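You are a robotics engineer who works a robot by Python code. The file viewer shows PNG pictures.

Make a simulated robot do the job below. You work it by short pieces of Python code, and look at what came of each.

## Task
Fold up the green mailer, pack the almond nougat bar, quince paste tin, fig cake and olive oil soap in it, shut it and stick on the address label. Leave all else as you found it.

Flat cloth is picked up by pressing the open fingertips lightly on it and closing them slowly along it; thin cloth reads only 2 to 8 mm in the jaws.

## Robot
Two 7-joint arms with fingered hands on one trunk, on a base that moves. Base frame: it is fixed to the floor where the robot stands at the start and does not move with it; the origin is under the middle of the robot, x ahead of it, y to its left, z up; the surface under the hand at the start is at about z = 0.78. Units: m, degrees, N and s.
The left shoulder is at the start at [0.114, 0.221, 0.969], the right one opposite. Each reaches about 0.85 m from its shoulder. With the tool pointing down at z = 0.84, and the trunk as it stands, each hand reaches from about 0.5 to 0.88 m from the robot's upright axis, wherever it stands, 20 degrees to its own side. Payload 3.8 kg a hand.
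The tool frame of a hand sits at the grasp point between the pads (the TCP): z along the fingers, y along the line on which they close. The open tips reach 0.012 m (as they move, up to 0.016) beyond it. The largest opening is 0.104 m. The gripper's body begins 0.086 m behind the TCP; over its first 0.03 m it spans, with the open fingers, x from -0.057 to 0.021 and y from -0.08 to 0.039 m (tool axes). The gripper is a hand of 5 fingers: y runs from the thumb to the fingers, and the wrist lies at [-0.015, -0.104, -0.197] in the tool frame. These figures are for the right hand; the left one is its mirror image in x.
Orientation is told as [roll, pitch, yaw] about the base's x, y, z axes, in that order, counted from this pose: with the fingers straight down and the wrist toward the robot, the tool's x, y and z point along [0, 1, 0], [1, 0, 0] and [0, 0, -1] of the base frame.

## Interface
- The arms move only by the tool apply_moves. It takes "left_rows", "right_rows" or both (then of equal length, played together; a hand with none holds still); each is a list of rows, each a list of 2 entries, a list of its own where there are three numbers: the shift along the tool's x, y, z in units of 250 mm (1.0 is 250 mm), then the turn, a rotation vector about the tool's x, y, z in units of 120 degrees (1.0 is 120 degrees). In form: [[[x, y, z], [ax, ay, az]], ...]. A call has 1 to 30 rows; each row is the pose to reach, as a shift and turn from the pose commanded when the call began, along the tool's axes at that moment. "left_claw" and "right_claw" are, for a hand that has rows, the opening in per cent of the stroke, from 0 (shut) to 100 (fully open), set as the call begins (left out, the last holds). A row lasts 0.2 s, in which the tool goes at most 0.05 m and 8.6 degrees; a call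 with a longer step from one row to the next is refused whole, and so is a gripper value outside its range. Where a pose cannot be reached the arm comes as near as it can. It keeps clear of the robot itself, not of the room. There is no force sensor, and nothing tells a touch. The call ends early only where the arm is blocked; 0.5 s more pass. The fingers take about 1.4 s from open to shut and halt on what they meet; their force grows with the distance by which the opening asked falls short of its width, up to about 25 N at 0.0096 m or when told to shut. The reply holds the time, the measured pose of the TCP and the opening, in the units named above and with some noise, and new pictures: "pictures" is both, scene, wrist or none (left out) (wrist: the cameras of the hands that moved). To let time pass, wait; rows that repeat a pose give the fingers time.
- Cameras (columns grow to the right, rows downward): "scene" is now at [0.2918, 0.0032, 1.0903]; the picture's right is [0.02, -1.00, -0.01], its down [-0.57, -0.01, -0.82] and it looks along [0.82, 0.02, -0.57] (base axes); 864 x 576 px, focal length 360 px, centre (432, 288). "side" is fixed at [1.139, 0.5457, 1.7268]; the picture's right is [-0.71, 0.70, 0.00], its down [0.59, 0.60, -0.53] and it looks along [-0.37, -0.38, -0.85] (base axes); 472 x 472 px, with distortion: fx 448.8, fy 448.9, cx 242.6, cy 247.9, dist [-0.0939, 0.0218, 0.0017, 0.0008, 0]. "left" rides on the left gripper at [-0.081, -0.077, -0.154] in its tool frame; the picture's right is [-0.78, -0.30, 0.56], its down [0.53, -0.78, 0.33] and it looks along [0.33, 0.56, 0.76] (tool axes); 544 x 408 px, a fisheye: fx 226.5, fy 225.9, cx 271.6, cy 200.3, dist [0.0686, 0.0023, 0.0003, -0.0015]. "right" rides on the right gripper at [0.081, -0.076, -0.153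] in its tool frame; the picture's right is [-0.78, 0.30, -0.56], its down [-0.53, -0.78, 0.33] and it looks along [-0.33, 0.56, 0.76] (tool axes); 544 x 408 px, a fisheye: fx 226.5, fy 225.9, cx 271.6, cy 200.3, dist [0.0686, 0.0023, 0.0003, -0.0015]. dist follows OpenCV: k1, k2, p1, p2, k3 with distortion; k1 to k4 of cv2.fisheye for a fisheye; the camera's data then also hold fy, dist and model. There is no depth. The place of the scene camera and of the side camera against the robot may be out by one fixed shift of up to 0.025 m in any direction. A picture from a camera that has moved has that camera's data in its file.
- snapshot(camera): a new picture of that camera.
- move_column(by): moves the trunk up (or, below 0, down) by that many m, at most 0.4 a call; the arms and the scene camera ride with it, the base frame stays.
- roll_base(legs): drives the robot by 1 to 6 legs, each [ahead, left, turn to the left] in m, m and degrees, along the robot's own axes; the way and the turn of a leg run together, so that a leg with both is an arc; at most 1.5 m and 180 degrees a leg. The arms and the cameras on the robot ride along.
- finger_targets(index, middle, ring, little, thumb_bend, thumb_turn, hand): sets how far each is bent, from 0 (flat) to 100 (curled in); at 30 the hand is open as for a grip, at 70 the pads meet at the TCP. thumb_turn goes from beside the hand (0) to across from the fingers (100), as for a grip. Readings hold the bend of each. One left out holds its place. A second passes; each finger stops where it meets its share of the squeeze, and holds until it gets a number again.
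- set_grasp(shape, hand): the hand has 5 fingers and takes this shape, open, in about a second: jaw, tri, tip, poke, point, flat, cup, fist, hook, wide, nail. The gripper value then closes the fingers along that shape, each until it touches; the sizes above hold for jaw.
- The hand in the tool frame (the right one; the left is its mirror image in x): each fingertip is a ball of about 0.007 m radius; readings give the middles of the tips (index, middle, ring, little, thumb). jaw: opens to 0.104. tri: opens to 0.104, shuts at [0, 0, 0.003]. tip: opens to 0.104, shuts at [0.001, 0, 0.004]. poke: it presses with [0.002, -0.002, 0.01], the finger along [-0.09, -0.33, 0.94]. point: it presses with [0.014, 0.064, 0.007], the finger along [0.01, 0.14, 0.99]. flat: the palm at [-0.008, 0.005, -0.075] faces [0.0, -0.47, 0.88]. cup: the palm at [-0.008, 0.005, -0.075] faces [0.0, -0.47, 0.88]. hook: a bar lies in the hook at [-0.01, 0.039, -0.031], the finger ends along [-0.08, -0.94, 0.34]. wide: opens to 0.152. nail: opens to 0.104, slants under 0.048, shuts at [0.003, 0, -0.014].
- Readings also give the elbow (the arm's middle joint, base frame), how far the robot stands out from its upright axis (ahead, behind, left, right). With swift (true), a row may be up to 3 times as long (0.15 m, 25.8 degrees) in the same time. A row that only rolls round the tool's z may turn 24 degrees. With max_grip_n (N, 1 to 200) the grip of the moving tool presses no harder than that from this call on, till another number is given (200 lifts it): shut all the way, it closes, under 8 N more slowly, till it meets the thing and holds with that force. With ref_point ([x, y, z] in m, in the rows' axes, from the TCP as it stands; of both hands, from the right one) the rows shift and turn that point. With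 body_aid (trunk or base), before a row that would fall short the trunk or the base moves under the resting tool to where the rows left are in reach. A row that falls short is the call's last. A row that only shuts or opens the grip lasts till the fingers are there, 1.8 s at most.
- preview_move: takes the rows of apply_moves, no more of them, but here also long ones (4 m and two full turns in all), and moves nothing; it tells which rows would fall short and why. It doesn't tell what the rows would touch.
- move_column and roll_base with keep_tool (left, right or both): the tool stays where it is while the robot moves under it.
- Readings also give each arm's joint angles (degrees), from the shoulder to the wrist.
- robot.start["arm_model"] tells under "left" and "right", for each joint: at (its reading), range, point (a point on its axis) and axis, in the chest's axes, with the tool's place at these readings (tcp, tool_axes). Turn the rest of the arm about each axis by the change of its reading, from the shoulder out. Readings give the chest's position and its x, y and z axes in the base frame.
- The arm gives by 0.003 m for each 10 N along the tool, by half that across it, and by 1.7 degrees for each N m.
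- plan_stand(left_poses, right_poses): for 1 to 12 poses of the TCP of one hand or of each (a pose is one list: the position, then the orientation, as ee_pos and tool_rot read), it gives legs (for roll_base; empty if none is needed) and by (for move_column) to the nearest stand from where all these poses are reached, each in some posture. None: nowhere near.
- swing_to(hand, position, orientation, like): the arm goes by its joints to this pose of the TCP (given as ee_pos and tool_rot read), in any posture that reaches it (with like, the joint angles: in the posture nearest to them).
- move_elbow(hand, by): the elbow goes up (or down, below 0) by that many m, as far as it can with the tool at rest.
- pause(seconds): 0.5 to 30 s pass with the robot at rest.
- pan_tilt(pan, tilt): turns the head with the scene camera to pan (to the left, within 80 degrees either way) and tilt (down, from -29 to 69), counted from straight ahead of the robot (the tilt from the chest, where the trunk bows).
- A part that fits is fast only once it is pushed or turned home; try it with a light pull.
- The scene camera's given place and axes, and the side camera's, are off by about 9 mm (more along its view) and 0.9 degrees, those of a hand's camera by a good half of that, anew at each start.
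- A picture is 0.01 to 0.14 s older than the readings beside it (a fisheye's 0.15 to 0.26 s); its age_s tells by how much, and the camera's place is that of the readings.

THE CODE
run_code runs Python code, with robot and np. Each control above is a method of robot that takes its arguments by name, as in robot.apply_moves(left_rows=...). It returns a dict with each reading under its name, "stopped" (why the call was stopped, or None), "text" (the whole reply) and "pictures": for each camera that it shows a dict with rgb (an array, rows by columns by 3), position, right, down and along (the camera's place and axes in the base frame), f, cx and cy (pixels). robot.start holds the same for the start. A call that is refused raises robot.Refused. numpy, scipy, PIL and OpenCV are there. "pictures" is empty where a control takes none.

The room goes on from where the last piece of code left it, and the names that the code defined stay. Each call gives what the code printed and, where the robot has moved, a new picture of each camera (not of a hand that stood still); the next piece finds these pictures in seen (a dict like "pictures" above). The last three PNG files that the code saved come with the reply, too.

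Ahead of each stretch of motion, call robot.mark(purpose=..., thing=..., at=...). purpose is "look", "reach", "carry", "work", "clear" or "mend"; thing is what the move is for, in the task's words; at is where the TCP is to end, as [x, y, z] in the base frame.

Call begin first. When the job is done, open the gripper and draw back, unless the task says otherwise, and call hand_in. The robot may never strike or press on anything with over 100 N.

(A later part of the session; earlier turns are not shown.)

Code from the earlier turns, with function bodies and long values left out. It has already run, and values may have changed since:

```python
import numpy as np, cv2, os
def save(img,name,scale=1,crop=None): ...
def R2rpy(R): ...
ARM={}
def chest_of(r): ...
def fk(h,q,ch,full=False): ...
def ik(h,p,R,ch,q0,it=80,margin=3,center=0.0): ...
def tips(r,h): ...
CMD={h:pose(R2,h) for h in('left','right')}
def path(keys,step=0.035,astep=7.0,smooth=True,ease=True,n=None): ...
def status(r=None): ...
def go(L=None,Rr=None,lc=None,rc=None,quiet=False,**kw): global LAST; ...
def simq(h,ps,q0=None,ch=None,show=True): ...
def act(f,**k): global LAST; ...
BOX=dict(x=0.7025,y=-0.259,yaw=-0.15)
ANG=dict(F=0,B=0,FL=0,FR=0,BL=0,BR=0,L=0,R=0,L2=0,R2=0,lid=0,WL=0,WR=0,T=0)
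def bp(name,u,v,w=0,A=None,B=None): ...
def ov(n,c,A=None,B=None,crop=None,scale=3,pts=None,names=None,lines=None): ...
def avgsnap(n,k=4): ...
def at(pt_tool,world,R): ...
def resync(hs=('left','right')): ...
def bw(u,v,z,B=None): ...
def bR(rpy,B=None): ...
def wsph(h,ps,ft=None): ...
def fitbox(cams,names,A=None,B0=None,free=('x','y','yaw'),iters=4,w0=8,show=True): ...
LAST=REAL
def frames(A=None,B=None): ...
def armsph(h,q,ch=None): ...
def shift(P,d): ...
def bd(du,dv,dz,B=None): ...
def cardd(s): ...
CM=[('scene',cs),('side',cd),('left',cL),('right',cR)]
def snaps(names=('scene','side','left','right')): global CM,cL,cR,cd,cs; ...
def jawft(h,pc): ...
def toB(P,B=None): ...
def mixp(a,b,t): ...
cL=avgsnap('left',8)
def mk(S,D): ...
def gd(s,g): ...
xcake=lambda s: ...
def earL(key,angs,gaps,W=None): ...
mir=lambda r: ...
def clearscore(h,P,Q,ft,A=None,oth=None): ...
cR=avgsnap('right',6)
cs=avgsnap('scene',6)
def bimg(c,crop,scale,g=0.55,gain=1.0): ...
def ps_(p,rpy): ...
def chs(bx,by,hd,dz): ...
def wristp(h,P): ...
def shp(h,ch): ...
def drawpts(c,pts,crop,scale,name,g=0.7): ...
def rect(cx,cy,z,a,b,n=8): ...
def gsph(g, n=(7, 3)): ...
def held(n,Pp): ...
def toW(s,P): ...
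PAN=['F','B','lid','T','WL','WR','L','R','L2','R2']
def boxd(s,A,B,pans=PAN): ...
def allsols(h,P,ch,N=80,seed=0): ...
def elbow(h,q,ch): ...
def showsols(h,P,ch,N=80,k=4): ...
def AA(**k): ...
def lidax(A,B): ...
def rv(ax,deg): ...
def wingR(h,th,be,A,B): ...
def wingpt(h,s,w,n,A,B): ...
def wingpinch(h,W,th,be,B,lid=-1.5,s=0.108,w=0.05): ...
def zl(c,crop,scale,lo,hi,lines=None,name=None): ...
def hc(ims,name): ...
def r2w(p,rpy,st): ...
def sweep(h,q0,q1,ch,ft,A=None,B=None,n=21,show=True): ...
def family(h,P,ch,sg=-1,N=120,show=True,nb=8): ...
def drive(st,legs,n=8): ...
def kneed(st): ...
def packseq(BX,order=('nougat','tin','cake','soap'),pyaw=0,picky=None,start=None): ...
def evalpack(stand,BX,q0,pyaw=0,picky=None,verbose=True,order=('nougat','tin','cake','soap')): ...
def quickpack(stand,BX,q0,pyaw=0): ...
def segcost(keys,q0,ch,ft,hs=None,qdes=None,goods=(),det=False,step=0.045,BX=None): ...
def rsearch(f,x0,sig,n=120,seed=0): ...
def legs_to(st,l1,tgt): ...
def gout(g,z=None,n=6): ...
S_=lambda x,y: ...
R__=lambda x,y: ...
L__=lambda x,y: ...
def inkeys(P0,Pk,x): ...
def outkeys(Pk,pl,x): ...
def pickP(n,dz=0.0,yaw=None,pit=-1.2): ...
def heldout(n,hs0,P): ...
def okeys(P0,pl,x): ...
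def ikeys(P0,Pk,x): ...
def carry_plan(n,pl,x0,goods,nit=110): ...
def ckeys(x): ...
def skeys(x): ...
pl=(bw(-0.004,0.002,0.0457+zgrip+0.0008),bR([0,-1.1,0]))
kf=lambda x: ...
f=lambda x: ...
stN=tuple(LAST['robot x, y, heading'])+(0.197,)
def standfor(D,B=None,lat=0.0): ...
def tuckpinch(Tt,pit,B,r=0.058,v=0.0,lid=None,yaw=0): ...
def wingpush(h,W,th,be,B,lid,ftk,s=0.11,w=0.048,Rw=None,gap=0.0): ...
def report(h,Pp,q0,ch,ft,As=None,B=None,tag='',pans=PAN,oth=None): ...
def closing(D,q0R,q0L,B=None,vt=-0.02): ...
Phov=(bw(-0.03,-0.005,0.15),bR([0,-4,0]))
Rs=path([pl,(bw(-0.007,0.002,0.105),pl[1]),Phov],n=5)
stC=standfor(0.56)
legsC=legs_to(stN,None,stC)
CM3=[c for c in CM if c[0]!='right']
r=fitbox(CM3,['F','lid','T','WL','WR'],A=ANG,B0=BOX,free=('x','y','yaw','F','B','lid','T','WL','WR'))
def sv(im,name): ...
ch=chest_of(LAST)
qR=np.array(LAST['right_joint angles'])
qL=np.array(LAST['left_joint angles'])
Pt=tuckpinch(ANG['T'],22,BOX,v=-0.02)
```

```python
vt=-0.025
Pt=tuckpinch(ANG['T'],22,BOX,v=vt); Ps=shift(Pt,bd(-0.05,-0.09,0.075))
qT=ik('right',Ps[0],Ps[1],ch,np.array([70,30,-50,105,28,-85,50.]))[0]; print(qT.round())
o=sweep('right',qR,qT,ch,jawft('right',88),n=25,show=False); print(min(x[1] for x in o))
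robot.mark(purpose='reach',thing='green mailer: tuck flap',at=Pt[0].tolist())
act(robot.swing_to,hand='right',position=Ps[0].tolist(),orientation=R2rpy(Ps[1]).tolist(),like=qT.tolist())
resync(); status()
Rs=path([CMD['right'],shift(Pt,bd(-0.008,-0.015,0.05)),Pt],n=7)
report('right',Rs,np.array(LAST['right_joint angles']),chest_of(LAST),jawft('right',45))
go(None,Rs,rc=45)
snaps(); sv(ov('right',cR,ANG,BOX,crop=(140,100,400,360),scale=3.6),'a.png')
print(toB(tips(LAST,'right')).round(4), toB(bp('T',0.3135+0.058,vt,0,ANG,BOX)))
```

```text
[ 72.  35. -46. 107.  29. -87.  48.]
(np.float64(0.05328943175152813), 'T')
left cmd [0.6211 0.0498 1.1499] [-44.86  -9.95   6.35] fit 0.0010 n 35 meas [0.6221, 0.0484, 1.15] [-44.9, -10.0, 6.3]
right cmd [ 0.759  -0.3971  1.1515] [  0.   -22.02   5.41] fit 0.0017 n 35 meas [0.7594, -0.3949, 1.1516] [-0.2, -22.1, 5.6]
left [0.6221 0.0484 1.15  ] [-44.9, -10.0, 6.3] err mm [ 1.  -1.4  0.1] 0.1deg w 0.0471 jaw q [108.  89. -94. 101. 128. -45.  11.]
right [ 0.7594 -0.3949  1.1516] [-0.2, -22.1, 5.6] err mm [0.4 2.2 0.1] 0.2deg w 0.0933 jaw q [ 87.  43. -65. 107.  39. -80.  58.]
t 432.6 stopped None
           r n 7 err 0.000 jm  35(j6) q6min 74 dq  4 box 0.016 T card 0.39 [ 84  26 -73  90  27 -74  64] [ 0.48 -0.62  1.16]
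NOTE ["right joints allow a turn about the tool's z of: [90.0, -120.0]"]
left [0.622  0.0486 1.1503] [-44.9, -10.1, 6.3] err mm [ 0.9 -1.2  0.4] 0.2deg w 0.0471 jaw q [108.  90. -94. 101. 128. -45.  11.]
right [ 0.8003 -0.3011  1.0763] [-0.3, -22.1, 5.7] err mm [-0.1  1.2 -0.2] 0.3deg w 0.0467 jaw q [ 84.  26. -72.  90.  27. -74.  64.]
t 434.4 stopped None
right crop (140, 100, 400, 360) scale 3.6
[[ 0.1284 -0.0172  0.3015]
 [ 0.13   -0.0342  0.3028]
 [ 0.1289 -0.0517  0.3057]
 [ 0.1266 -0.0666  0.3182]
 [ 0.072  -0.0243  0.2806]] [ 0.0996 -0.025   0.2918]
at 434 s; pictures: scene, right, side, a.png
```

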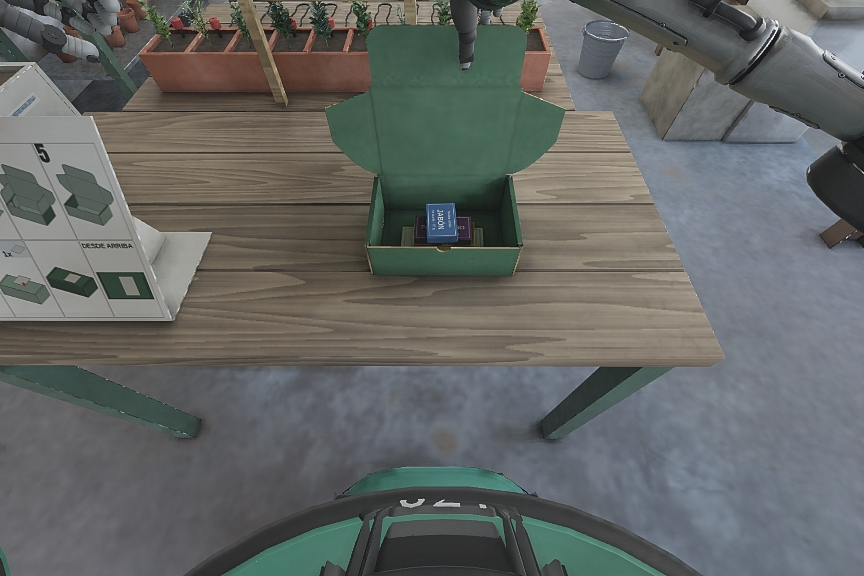

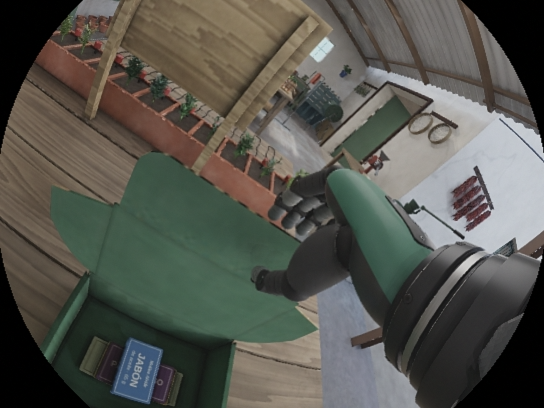

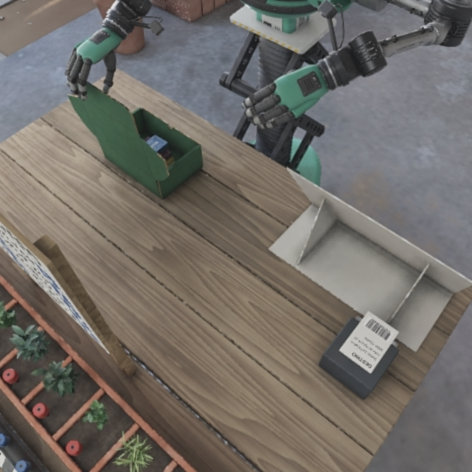

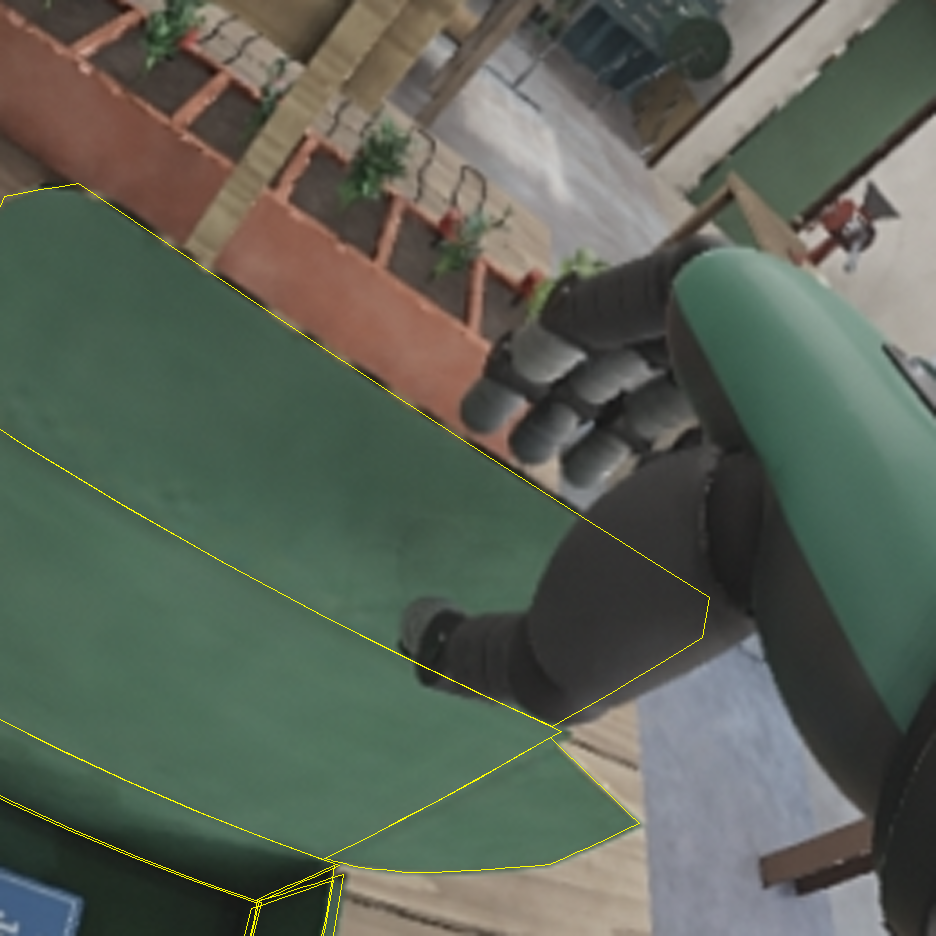

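```python
robot.mark(purpose='work',thing='green mailer: crease the tuck flap',at=tuckpinch(95,65,BOX,v=vt)[0].tolist())
go(None,[Pt],rc=0,max_grip_n=14)
print(LAST['right_fingertips'])
pit=lambda t: 22+43*t/95
go(None,[tuckpinch(t,pit(t),BOX,v=vt) for t in (8,18,29,40,50)])
print(LAST['right_fingertips'])
snaps()
r=fitbox(CM,['lid','T','WL','WR','F'],A=AA(T=50),B0=BOX,free=('x','y','yaw','lid','T'))
sv(ov('scene',cs,r[0],r[1],crop=(310,10,590,290),scale=3.4),'a.png'); sv(ov('left',cL,r[0],r[1],crop=(290,130,460,340),scale=4.5),'b.png')
```

```text
NOTE ["right joints allow a turn about the tool's z of: [90.0, -120.0]"]
left [0.6221 0.0486 1.1502] [-44.9, -10.0, 6.3] err mm [ 1.  -1.2  0.3] 0.1deg w 0.0471 jaw q [108.  90. -94. 101. 128. -45.  11.]
right [ 0.8003 -0.3011  1.0751] [-0.2, -21.8, 6.0] err mm [-0.1  1.2 -1.4] 0.6deg w 0.0007 jaw q [ 84.  26. -72.  90.  28. -74.  64.]
t 437.5 stopped None
[[0.0049, 0.0018, 0.0026], [-0.0102, 0.0029, 0.0035], [-0.0267, 0.0034, -0.0001], [-0.042, 0.0083, -0.0116], [-0.0004, -0.0116, 0.0029]]
NOTE ["right joints allow a turn about the tool's z of: [110.0, -80.0]"]
left [0.6193 0.0488 1.1513] [-44.9, -10.1, 6.3] err mm [-1.8 -1.   1.4] 0.2deg w 0.0471 jaw q [108.  89. -94. 101. 128. -45.  11.]
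right [ 0.7522 -0.3061  1.068 ] [-0.5, -45.2, 6.0] err mm [-2.6  0.5  8.3] 0.7deg w 0.0 jaw q [ 75.  34. -80. 110.  -7. -76.  84.]
t 438.9 stopped None
[[0.0057, 0.0035, 0.0048], [-0.0101, 0.0043, 0.0035], [-0.0286, 0.0045, 0.0008], [-0.042, 0.0083, -0.0116], [0.0005, -0.0114, 0.0022]]
{'x': 0.7008, 'y': -0.2865, 'yaw': 6.1788, 'lid': 1.8742, 'T': 41.0422} n 329 med 1.34
scene crop (310, 10, 590, 290) scale 3.4
left crop (290, 130, 460, 340) scale 4.5
at 439 s; pictures: scene, right, side, a.png, b.png
```

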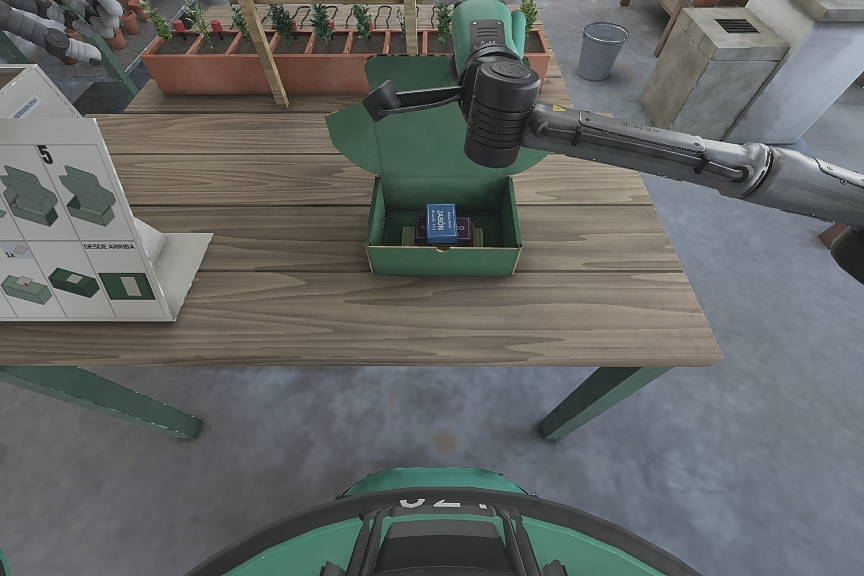

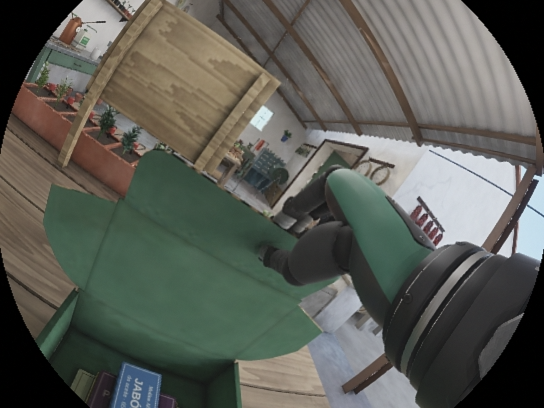

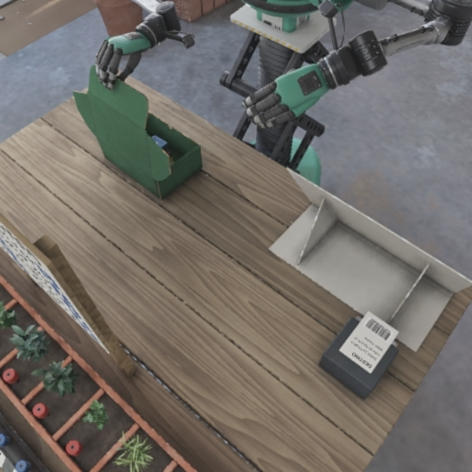

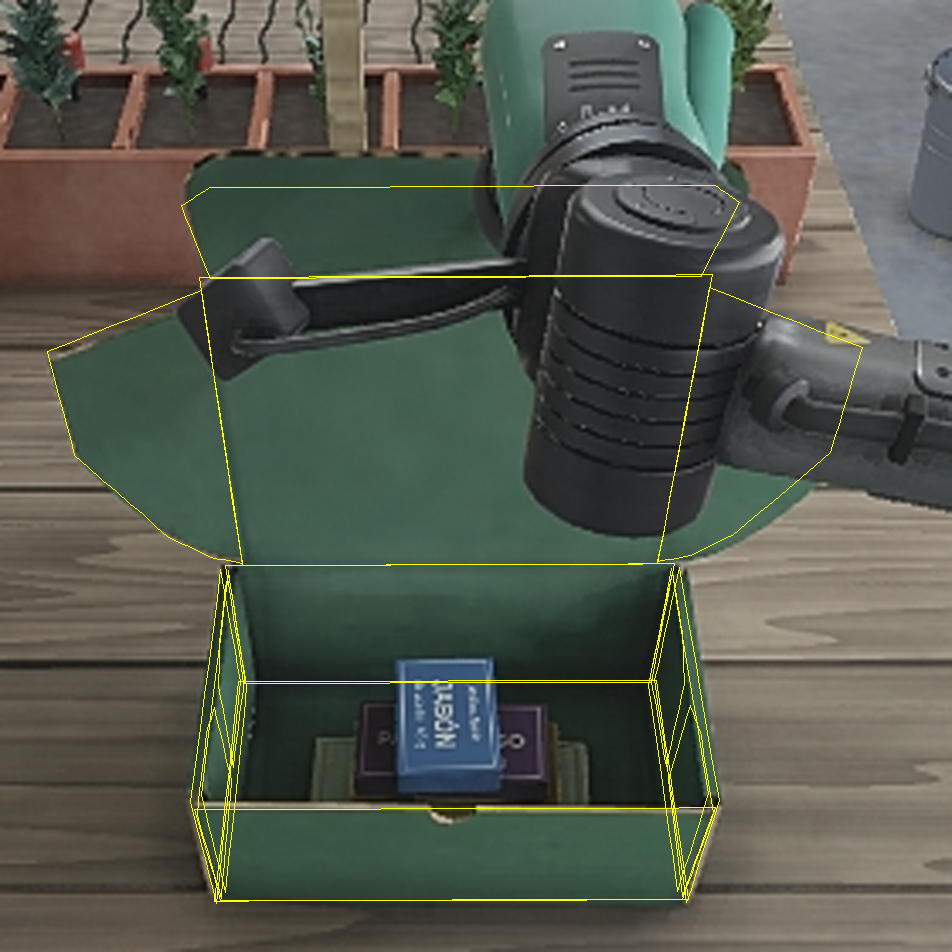

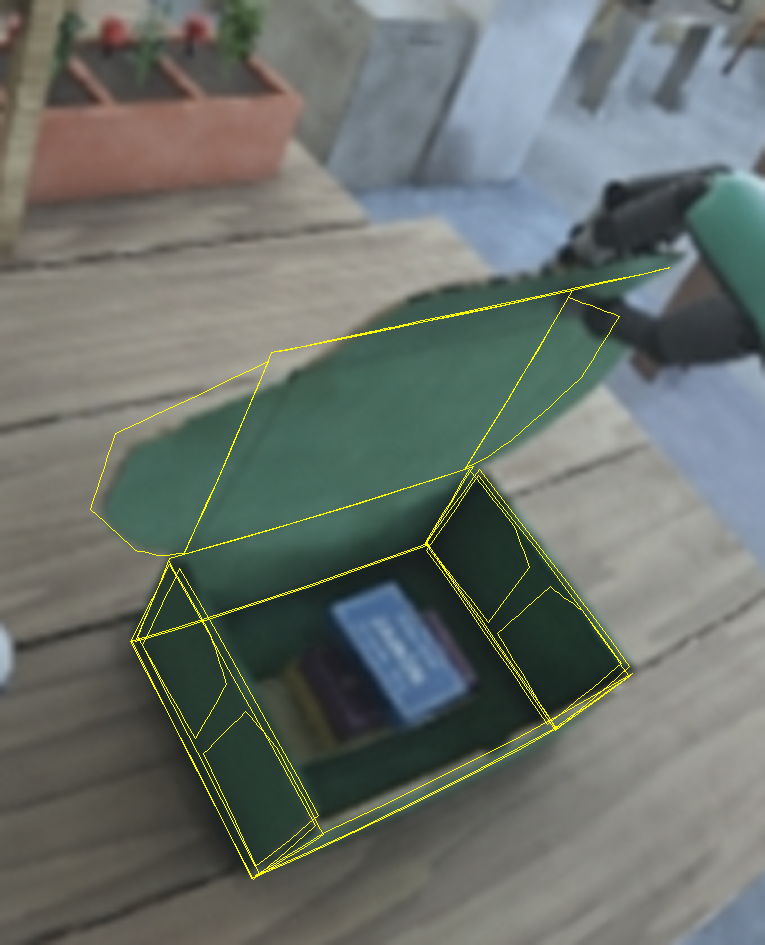

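```python
CMa=[(n,avgsnap(n,3)) for n in ('scene','side','left','right')]
for l0,t0 in ((10,12),(12,5),(7,20)):
    r=fitbox(CMa,['lid','T','WL','WR'],A=AA(T=t0,lid=l0),B0=BOX,free=('lid','T'))
sv(ov('scene',CMa[0][1],r[0],r[1],crop=(310,10,590,290),scale=3.4),'a.png'); sv(ov('left',CMa[2][1],r[0],r[1],crop=(290,130,460,340),scale=4.5),'b.png'); sv(ov('right',CMa[3][1],r[0],r[1],crop=(30,130,370,400),scale=3),'c.png')
Tf=frames(r[0],BOX); tp=tips(LAST,'right')
print((np.linalg.inv(Tf['T'])@np.c_[tp,np.ones(5)].T).T[:,:3].round(4))
```

```text
{'lid': 7.2629, 'T': 21.8572} n 273 med 0.64
{'lid': 7.2678, 'T': 21.8169} n 273 med 0.64
{'lid': 7.2656, 'T': 21.8235} n 273 med 0.64
scene crop (310, 10, 590, 290) scale 3.4
left crop (290, 130, 460, 340) scale 4.5
right crop (30, 130, 370, 400) scale 3
[[ 0.3675 -0.0185 -0.0052]
 [ 0.369  -0.0343 -0.0056]
 [ 0.3717 -0.0528 -0.0049]
 [ 0.3847 -0.0662 -0.0043]
 [ 0.3648 -0.0238  0.0097]]
at 439 s; pictures: a.png, b.png, c.png
```

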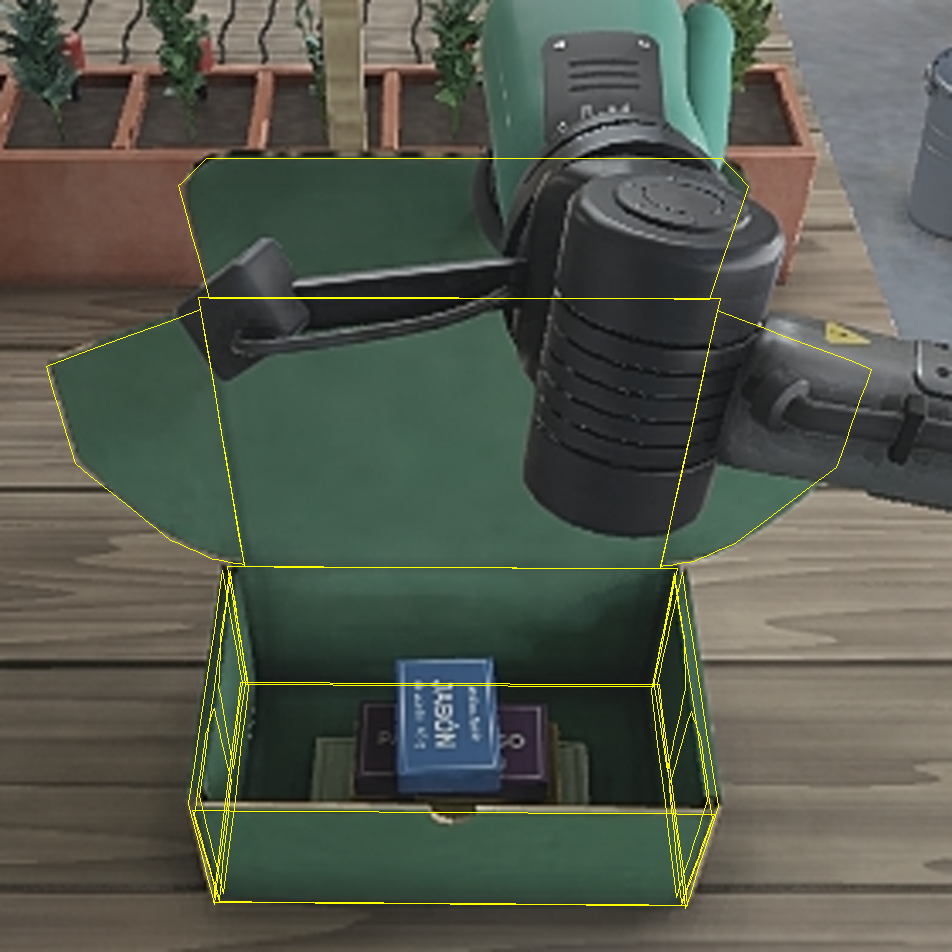

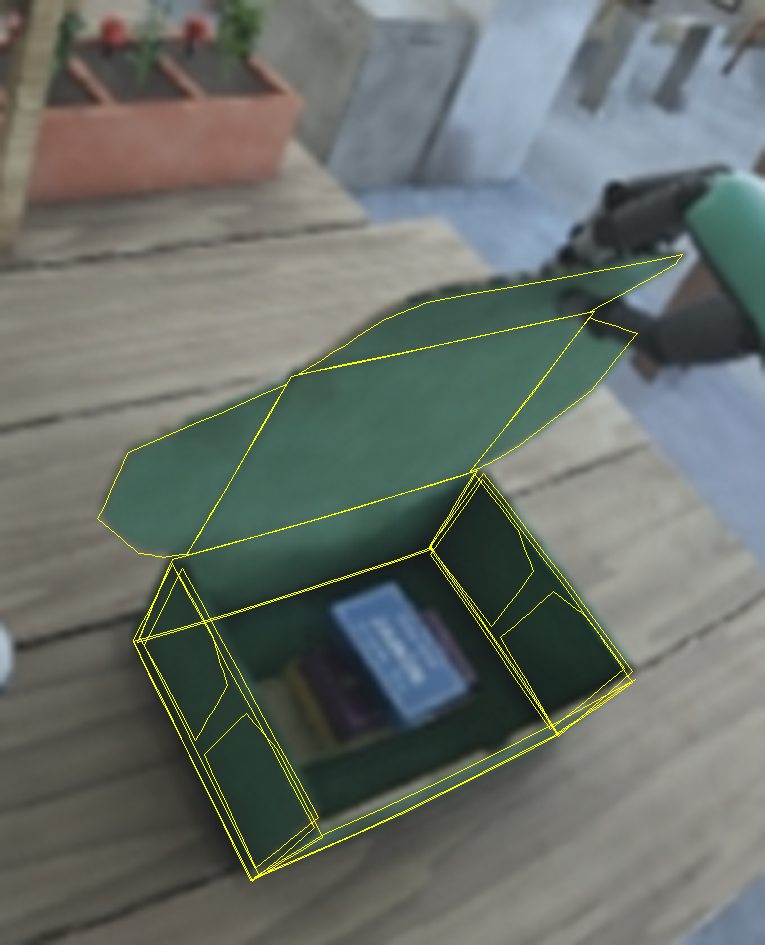

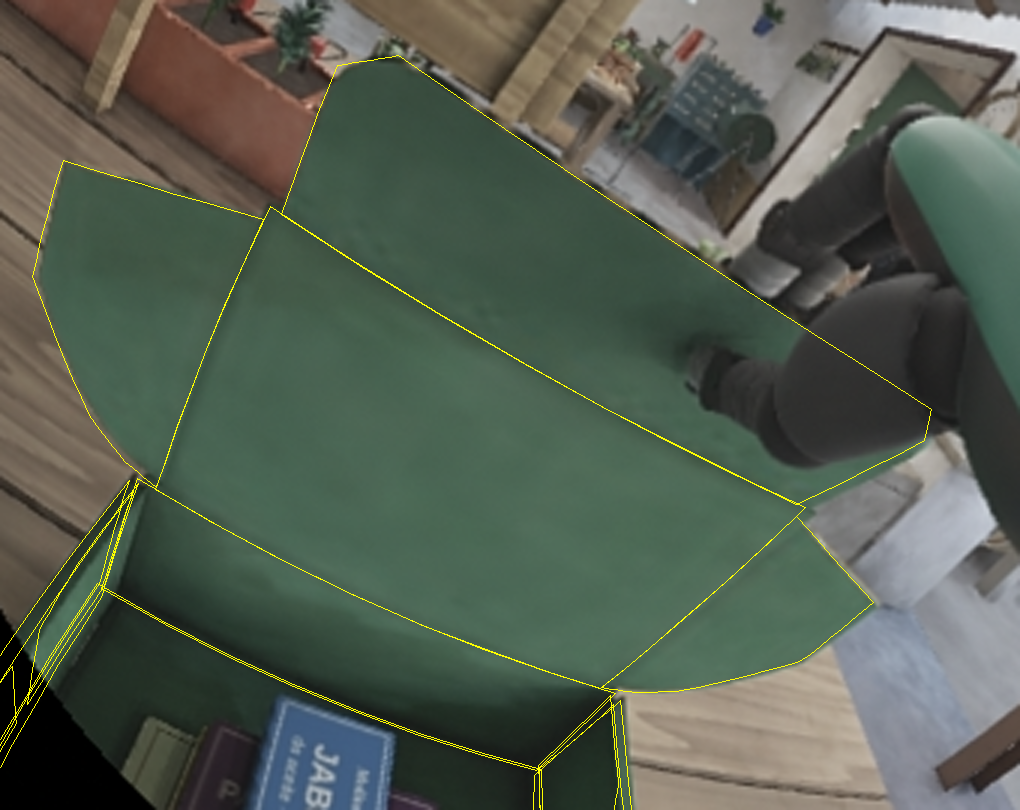

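```python
go(None,[tuckpinch(t,pit(t),BOX,r=0.054,v=vt,lid=l) for t,l in ((50,1.5),(58,1.0),(66,0.5),(74,0.0))],max_grip_n=25)
print(LAST['right_fingertips'])
CMa=[(n,avgsnap(n,2)) for n in ('scene','side','left','right')]
for l0,t0 in ((0,74),(5,60)):
    r=fitbox(CMa,['lid','T','WL','WR'],A=AA(T=t0,lid=l0),B0=BOX,free=('lid','T'))
sv(ov('left',CMa[2][1],r[0],r[1],crop=(290,130,460,340),scale=4.5),'b.png'); sv(ov('right',CMa[3][1],r[0],r[1],crop=(30,130,370,400),scale=3),'c.png')
Tf=frames(r[0],BOX); tp=tips(LAST,'right')
print((np.linalg.inv(Tf['T'])@np.c_[tp,np.ones(5)].T).T[:,:3].round(4))
```

```text
NOTE ["right joints allow a turn about the tool's z of: [140.0, -100.0]"]
left [0.6197 0.049  1.1516] [-44.9, -10.1, 6.3] err mm [-1.4 -0.8  1.7] 0.2deg w 0.0471 jaw q [108.  90. -94. 101. 128. -45.  11.]
right [ 0.7413 -0.3069  1.0446] [-0.2, -56.3, 5.9] err mm [-1.7  0.8  7.1] 0.9deg w 0.0 jaw q [ 71.  35. -87. 111. -26. -77.  94.]
t 440.3 stopped None
[[0.0095, 0.0032, 0.0042], [-0.0133, 0.0034, 0.003], [-0.0274, 0.0032, -0.0004], [-0.0421, 0.008, -0.0133], [0.0005, -0.0114, 0.0022]]
{'lid': 1.8057, 'T': 64.7558} n 311 med 1.12
{'lid': 1.8577, 'T': 61.9538} n 280 med 0.88
left crop (290, 130, 460, 340) scale 4.5
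right crop (30, 130, 370, 400) scale 3
[[ 0.3661 -0.0145 -0.0027]
 [ 0.3672 -0.0373 -0.003 ]
 [ 0.3706 -0.0514 -0.0031]
 [ 0.3831 -0.0661 -0.0088]
 [ 0.369  -0.0235  0.0117]]
at 440 s; pictures: scene, right, side, b.png, c.png
```

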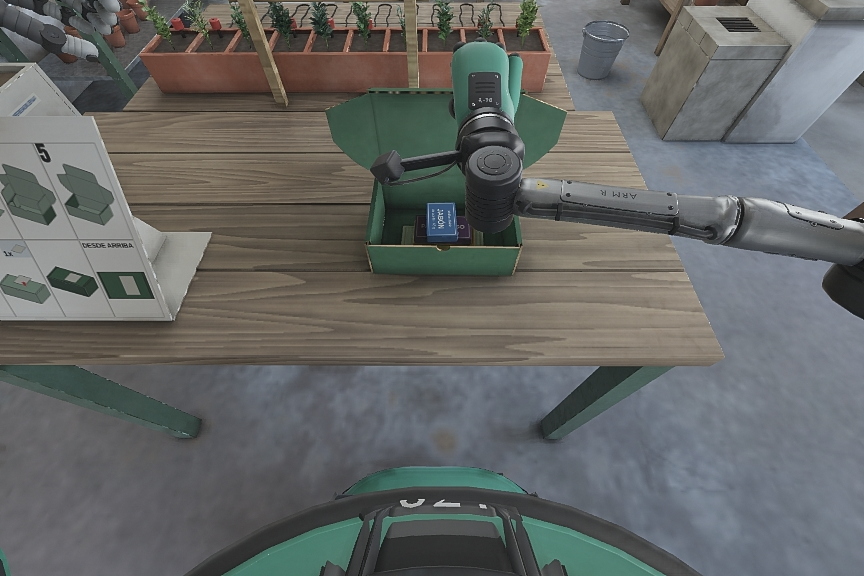

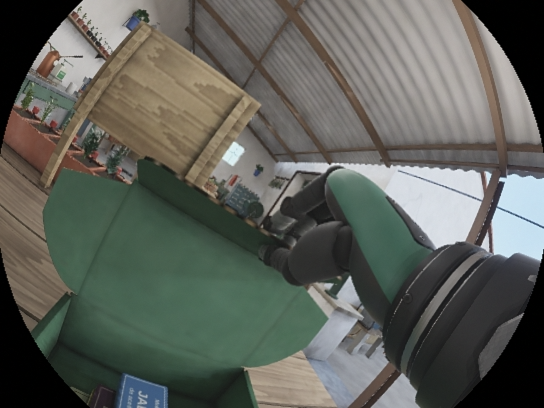

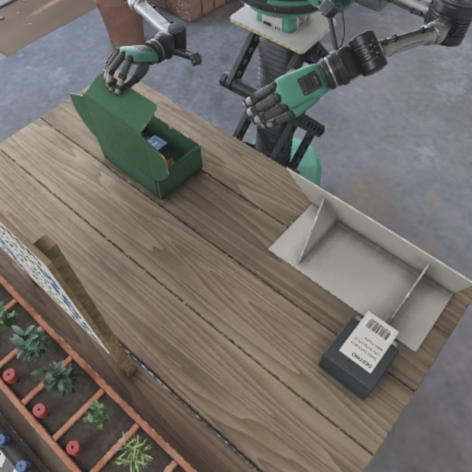

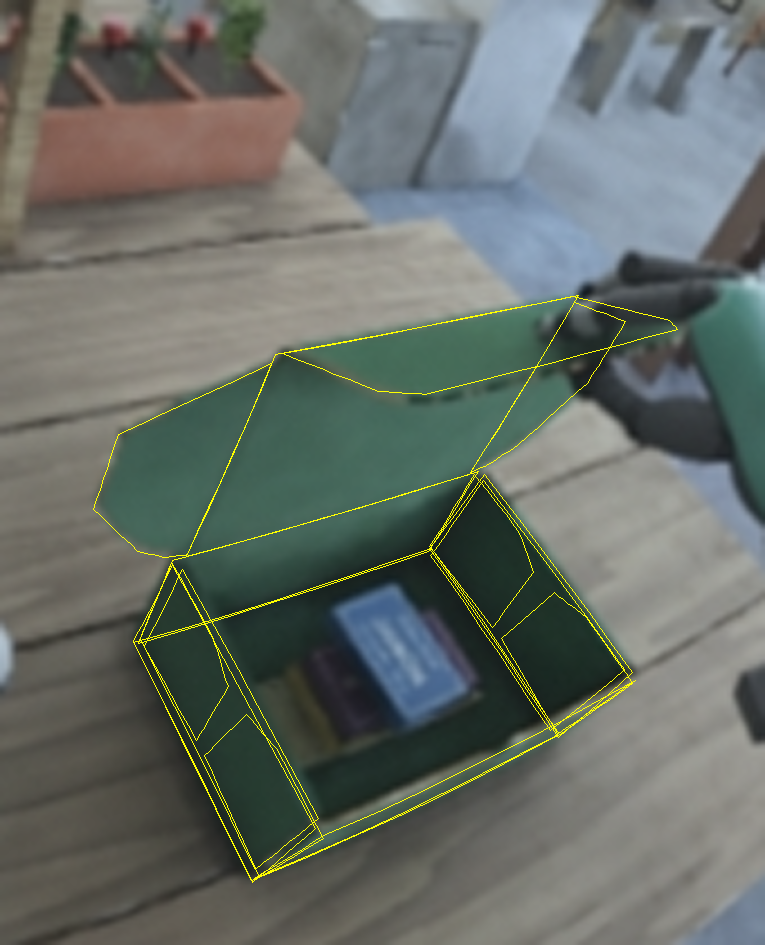

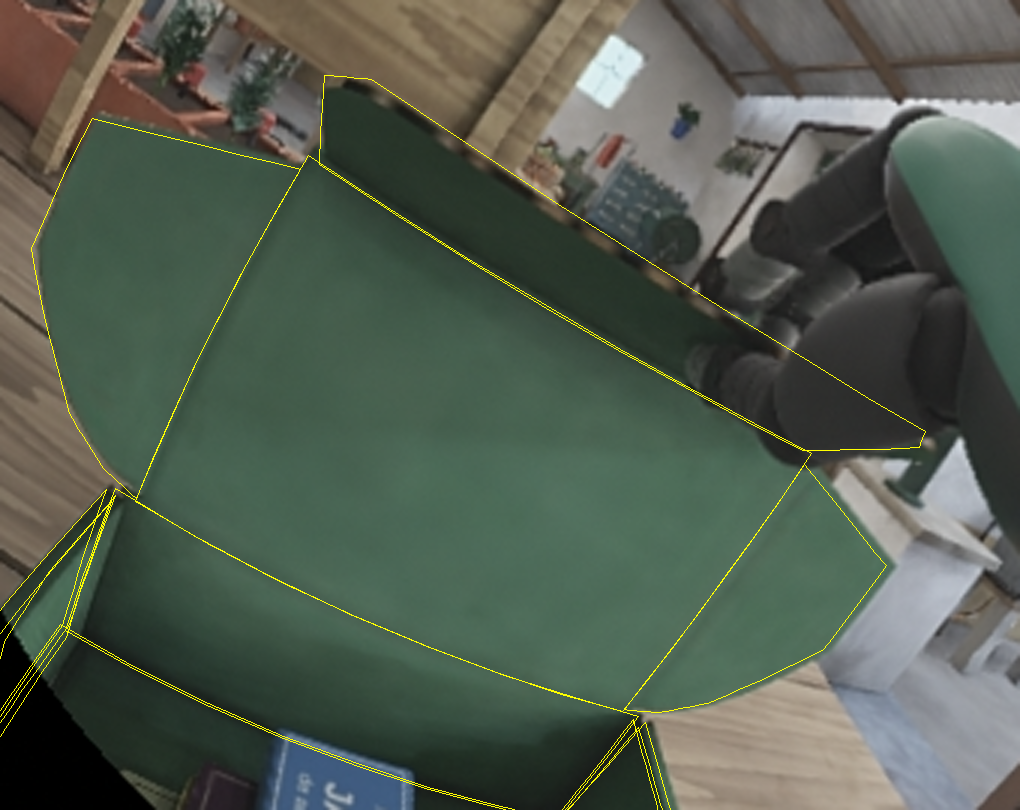

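```python
go(None,[tuckpinch(t,p,BOX,r=0.054,v=vt,lid=0.0) for t,p in ((82,59.5),(90,63),(97,66),(102,68))])
print(LAST['right_fingertips'])
CMa=[(n,avgsnap(n,2)) for n in ('scene','side','left','right')]
for l0,t0 in ((0,100),(2,90)):
    r=fitbox(CMa,['lid','T','WL','WR'],A=AA(T=t0,lid=l0),B0=BOX,free=('lid','T'))
sv(ov('left',CMa[2][1],r[0],r[1],crop=(290,130,460,340),scale=4.5),'b.png'); sv(ov('scene',CMa[0][1],r[0],r[1],crop=(310,10,590,290),scale=3.4),'a.png')
Tf=frames(r[0],BOX); tp=tips(LAST,'right')
print((np.linalg.inv(Tf['T'])@np.c_[tp,np.ones(5)].T).T[:,:3].round(4))
```

```text
NOTE ["right joints allow a turn about the tool's z of: [140.0, -120.0]"]
left [0.6189 0.049  1.1516] [-44.8, -10.1, 6.4] err mm [-2.2 -0.8  1.7] 0.2deg w 0.0471 jaw q [108.  90. -94. 101. 128. -45.  11.]
right [ 0.7366 -0.3081  1.0234] [0.1, -70.0, 5.4] err mm [-2.7 -0.  12.4] 2.0deg w 0.0 jaw q [ 66.  32. -92. 104. -49. -80. 105.]
t 441.6 stopped None
[[0.0056, 0.0033, 0.0038], [-0.012, 0.005, 0.0027], [-0.0267, 0.0029, 0.0001], [-0.0421, 0.008, -0.0133], [0.0011, -0.0088, 0.0022]]
{'lid': 0.9622, 'T': 100.9532} n 327 med 1.13
{'lid': 1.0291, 'T': 86.6601} n 322 med 1.12
left crop (290, 130, 460, 340) scale 4.5
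scene crop (310, 10, 590, 290) scale 3.4
[[ 0.3659 -0.0191 -0.0034]
 [ 0.3665 -0.0368 -0.0053]
 [ 0.3695 -0.0515 -0.0039]
 [ 0.3813 -0.0669 -0.012 ]
 [ 0.3703 -0.0236  0.0079]]
at 442 s; pictures: scene, right, side, b.png, a.png
```

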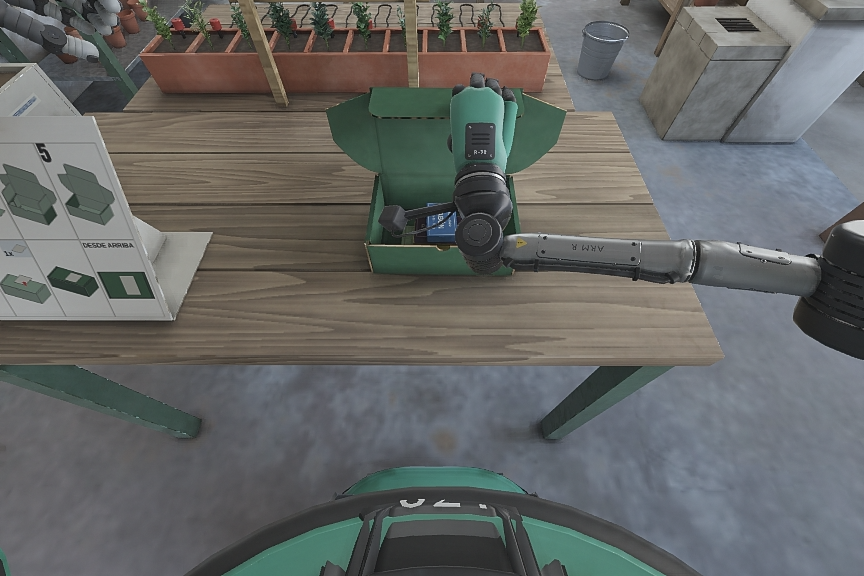

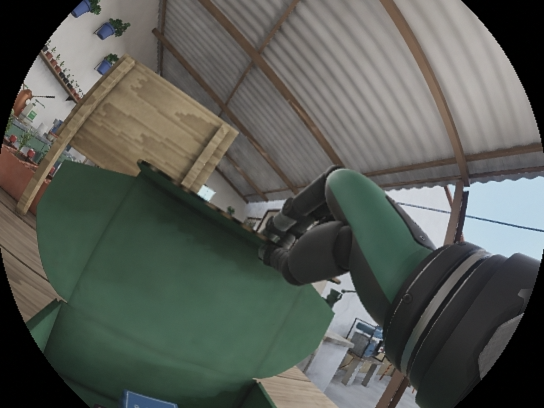

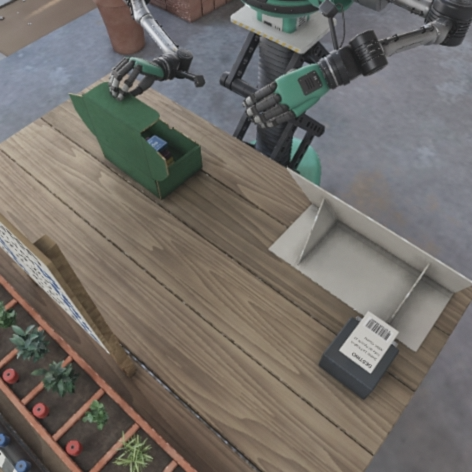

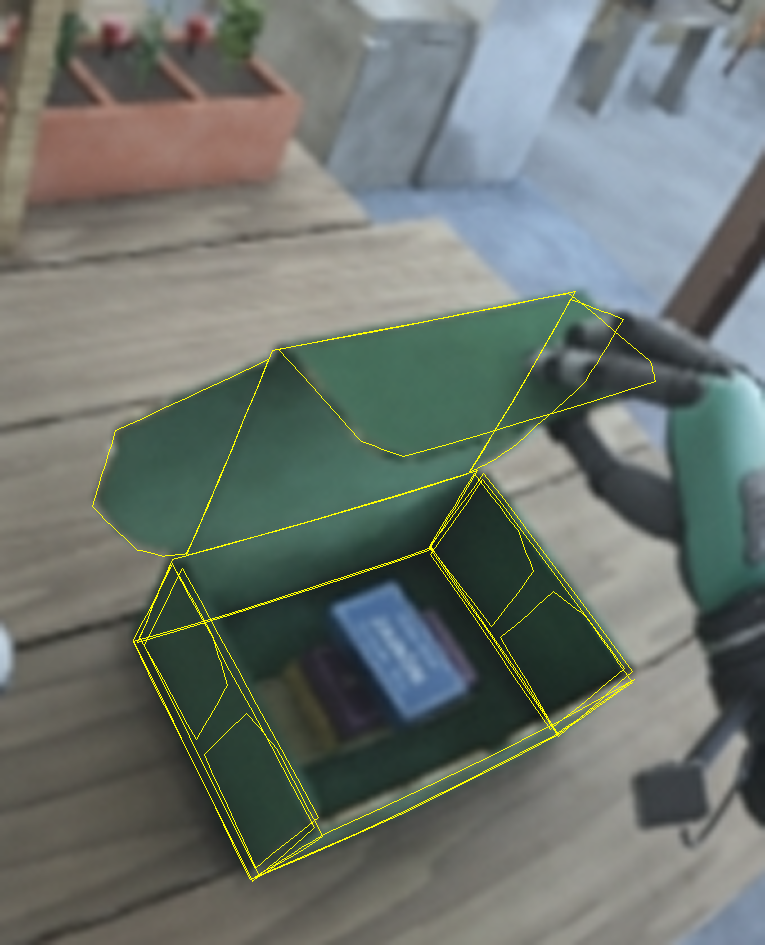

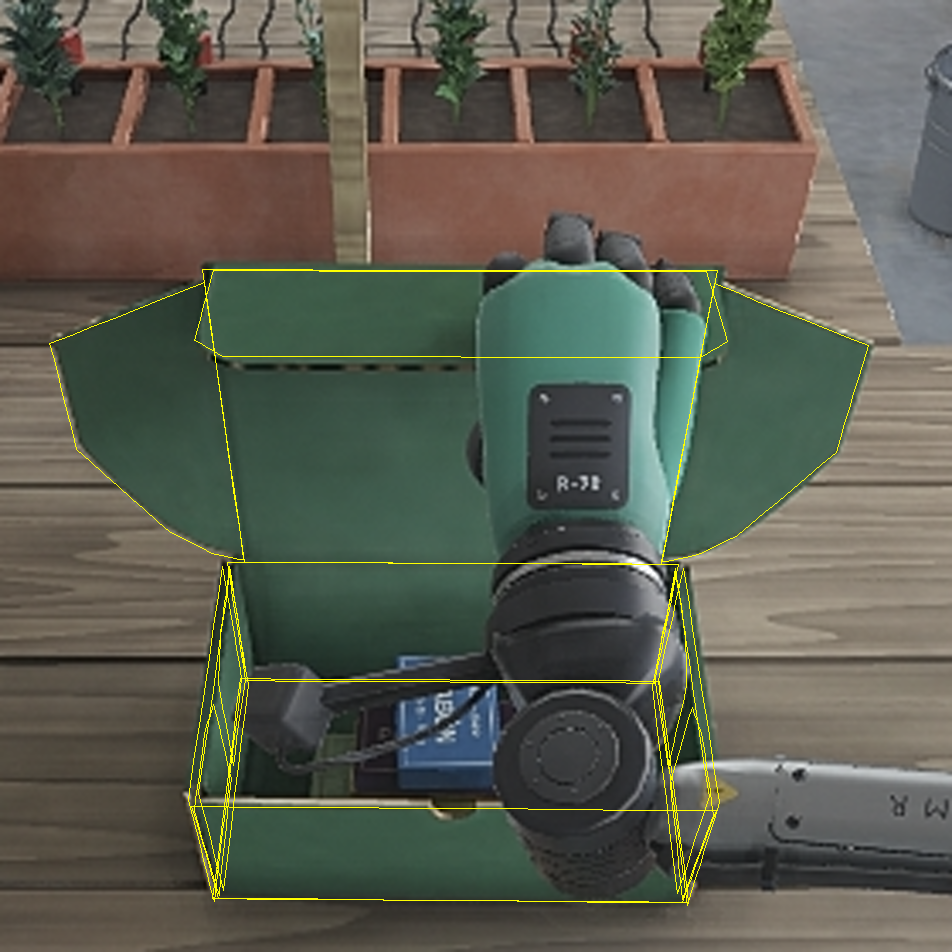

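```python
ch=chest_of(LAST); qR=np.array(LAST['right_joint angles']); qL=np.array(LAST['left_joint angles'])
A1=AA(T=60,lid=0.5); ANG.update(T=60,lid=0.5)
Pe=tuckpinch(66,62,BOX,r=0.056,v=vt); Pb=tuckpinch(62,58,BOX,r=0.115,v=vt-0.015)
R1=[tuckpinch(88,66,BOX,r=0.054,v=vt),tuckpinch(74,63,BOX,r=0.054,v=vt),Pe]
def wingapp(h,d=0.06):
    Pw=wingpinch(h,0,5,45,BOX,lid=ANG['lid'],s=0.106,w=0.049); return shift(Pw,-d*Pw[1][:,2]),Pw
PRa,PRw=wingapp('right'); PLa,PLw=wingapp('left')
K=[Pe,Pb,(bw(0.02,-0.15,0.295),mixp(Pb,PRa,0.6)[1]),PRa]
R2=path(K,step=0.04,astep=8); Q=report('right',R1+R2,qR,ch,jawft('right',45),pans=['lid','WR','F','R'],tag='toWingR')
print([round(boxd(wsph('right',P,jawft('right',45)),ANG,BOX,['T'])[0],3) for P in R2])
L2_=path([CMD['left'],PLa],n=len(R2)); QL=report('left',L2_,qL,ch,jawft('left',45),tag='toWingL')
th=lambda W: np.interp(W,[0,35,80],[5,34,48])
for h,q in (('right',Q[-1]),('left',QL[-1])):
    Pa_,Pw_=wingapp(h); q=report(h,path([Pa_,Pw_],n=3),q,ch,jawft(h,45),tag='in')[-1]
    Ws=np.linspace(0,80,13)[1:]; Qf=report(h,[wingpinch(h,W,th(W),45,BOX,lid=ANG['lid'],s=0.106,w=0.049) for W in Ws],q,ch,jawft(h,0),[AA(WL=W,WR=W) for W in Ws],tag='fold',pans=['lid','T','F','L','R','B'])
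    print(Qf[::2].round().astype(int))
```

```text
toWingR    r n16 err 0.000 jm  16(j4) q6min 37 dq 15 box 0.035 WR card 0.37 [ 77  55 -71  78 101 -42  33] [ 0.41 -0.75  1.15]
[np.float64(0.02), np.float64(0.036), np.float64(0.036), np.float64(0.032), np.float64(0.028), np.float64(0.029), np.float64(0.036), np.float64(0.046), np.float64(0.055), np.float64(0.059), np.float64(0.067), np.float64(0.077), np.float64(0.086)]
toWingL    l n13 err 0.000 jm  37(j5) q6min 31 dq  4 box 0.035 WL card 0.09 [  98   52 -103   77  121  -31   28] [0.33 0.12 1.2 ]
in         r n 3 err 0.000 jm  64(j5) q6min 36 dq  2 box 0.017 WR card 0.60 [ 74  51 -74  78  96 -36  38] [ 0.42 -0.74  1.13]
fold       r n12 err 0.000 jm  33(j4) q6min 32 dq 18 box 0.033 lid card 0.53 [ 73  50 -79 111  25 -70 133] [ 0.42 -0.73  1.13]
[[ 76  54 -79  85  85 -32  55]
 [ 77  57 -81  96  57 -35  89]
 [ 75  57 -79 103  39 -47 112]
 [ 74  56 -79 107  33 -54 120]
 [ 73  54 -79 109  29 -60 126]
 [ 73  51 -79 110  26 -67 131]]
in         l n 3 err 0.000 jm  41(j3) q6min 24 dq  3 box 0.017 WL card 0.10 [  95   47 -106   77  117  -24   33] [0.35 0.11 1.19]
fold       l n12 err 0.000 jm  12(j3) q6min 10 dq 38 box 0.033 lid card 0.12 [ 104   43 -114  108   34  -62  152] [0.36 0.09 1.22]
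[[ 104   48 -118   83  105  -17   54]
 [ 111   48 -126   94   56  -20  114]
 [ 106   50 -118  102   40  -37  132]
 [ 105   49 -116  105   36  -45  139]
 [ 104   47 -115  107   34  -52  145]
 [ 104   45 -114  108   34  -58  149]]
at 442 s; pictures: none, as the robot has not moved
```

```python
qLa=ik('left',PLa[0],PLa[1],ch,np.array([66,50,-55,78,95,-50,28.]))[0]; print(qLa.round())
o=sweep('left',qL,qLa,ch,jawft('left',45),n=21,show=False); print(min(x[1] for x in o),min(x[2] for x in o))
robot.mark(purpose='clear',thing='green mailer: tuck flap',at=Pb[0].tolist())
go(None,R1,rc=45,max_grip_n=200,quiet=True)
robot.mark(purpose='reach',thing='green mailer: lid wings',at=PRw[0].tolist())
go(None,R2,quiet=True)
if min(x[1] for x in o)[0]>0.025 and min(x[2] for x in o)>0.06:
    act(robot.swing_to,hand='left',position=PLa[0].tolist(),orientation=R2rpy(PLa[1]).tolist(),like=qLa.tolist())
resync(); status()
CMa=[(n,avgsnap(n,2)) for n in ('scene','side','left','right')]
r=fitbox(CMa,['lid','T','WL','WR','F'],A=AA(F=88),B0=BOX,free=('x','y','yaw','lid','T','F','B'))
sv(ov('left',CMa[2][1],r[0],r[1],crop=(130,110,400,408),scale=3.3),'b.png'); sv(ov('right',CMa[3][1],r[0],r[1],crop=(140,110,410,408),scale=3.3),'c.png'); sv(ov('scene',CMa[0][1],r[0],r[1],crop=(290,10,610,290),scale=3.2),'a.png')
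```

```text
[ 68.  49. -56.  77.  91. -48.  35.]
(np.float64(0.03516885344540746), 'WL') 0.10272164520317928
NOTE ["right joints allow a turn about the tool's z of: [140.0, -110.0]"]
NOTE ["right joints allow a turn about the tool's z of: [90.0, -70.0]"]
left cmd [ 0.77   -0.0739  1.0148] [-44.73   3.38  10.45] fit 0.0012 n 35 meas [0.7715, -0.0746, 1.0142] [-44.5, 3.5, 10.6]
right cmd [ 0.8093 -0.4819  1.0145] [44.67  3.43  0.47] fit 0.0010 n 35 meas [0.8107, -0.4816, 1.0164] [44.6, 3.5, 0.2]
left [ 0.7715 -0.0746  1.0142] [-44.5, 3.5, 10.6] err mm [ 1.5 -0.7 -0.6] 0.3deg w 0.0471 jaw q [ 66.  48. -54.  77.  88. -49.  36.]
right [ 0.8107 -0.4816  1.0164] [44.6, 3.5, 0.2] err mm [1.4 0.3 1.9] 0.3deg w 0.0463 jaw q [ 77.  56. -71.  78. 101. -42.  34.]
t 447.9 stopped None
{'x': 0.7, 'y': -0.2873, 'yaw': 4.835, 'lid': 1.5683, 'T': 55.8796, 'F': 88.7464, 'B': 86.2165} n 543 med 0.39
left crop (130, 110, 400, 408) scale 3.3
right crop (140, 110, 410, 408) scale 3.3
scene crop (290, 10, 610, 290) scale 3.2
at 448 s; pictures: scene, right, left, side, b.png, c.png, a.png
```

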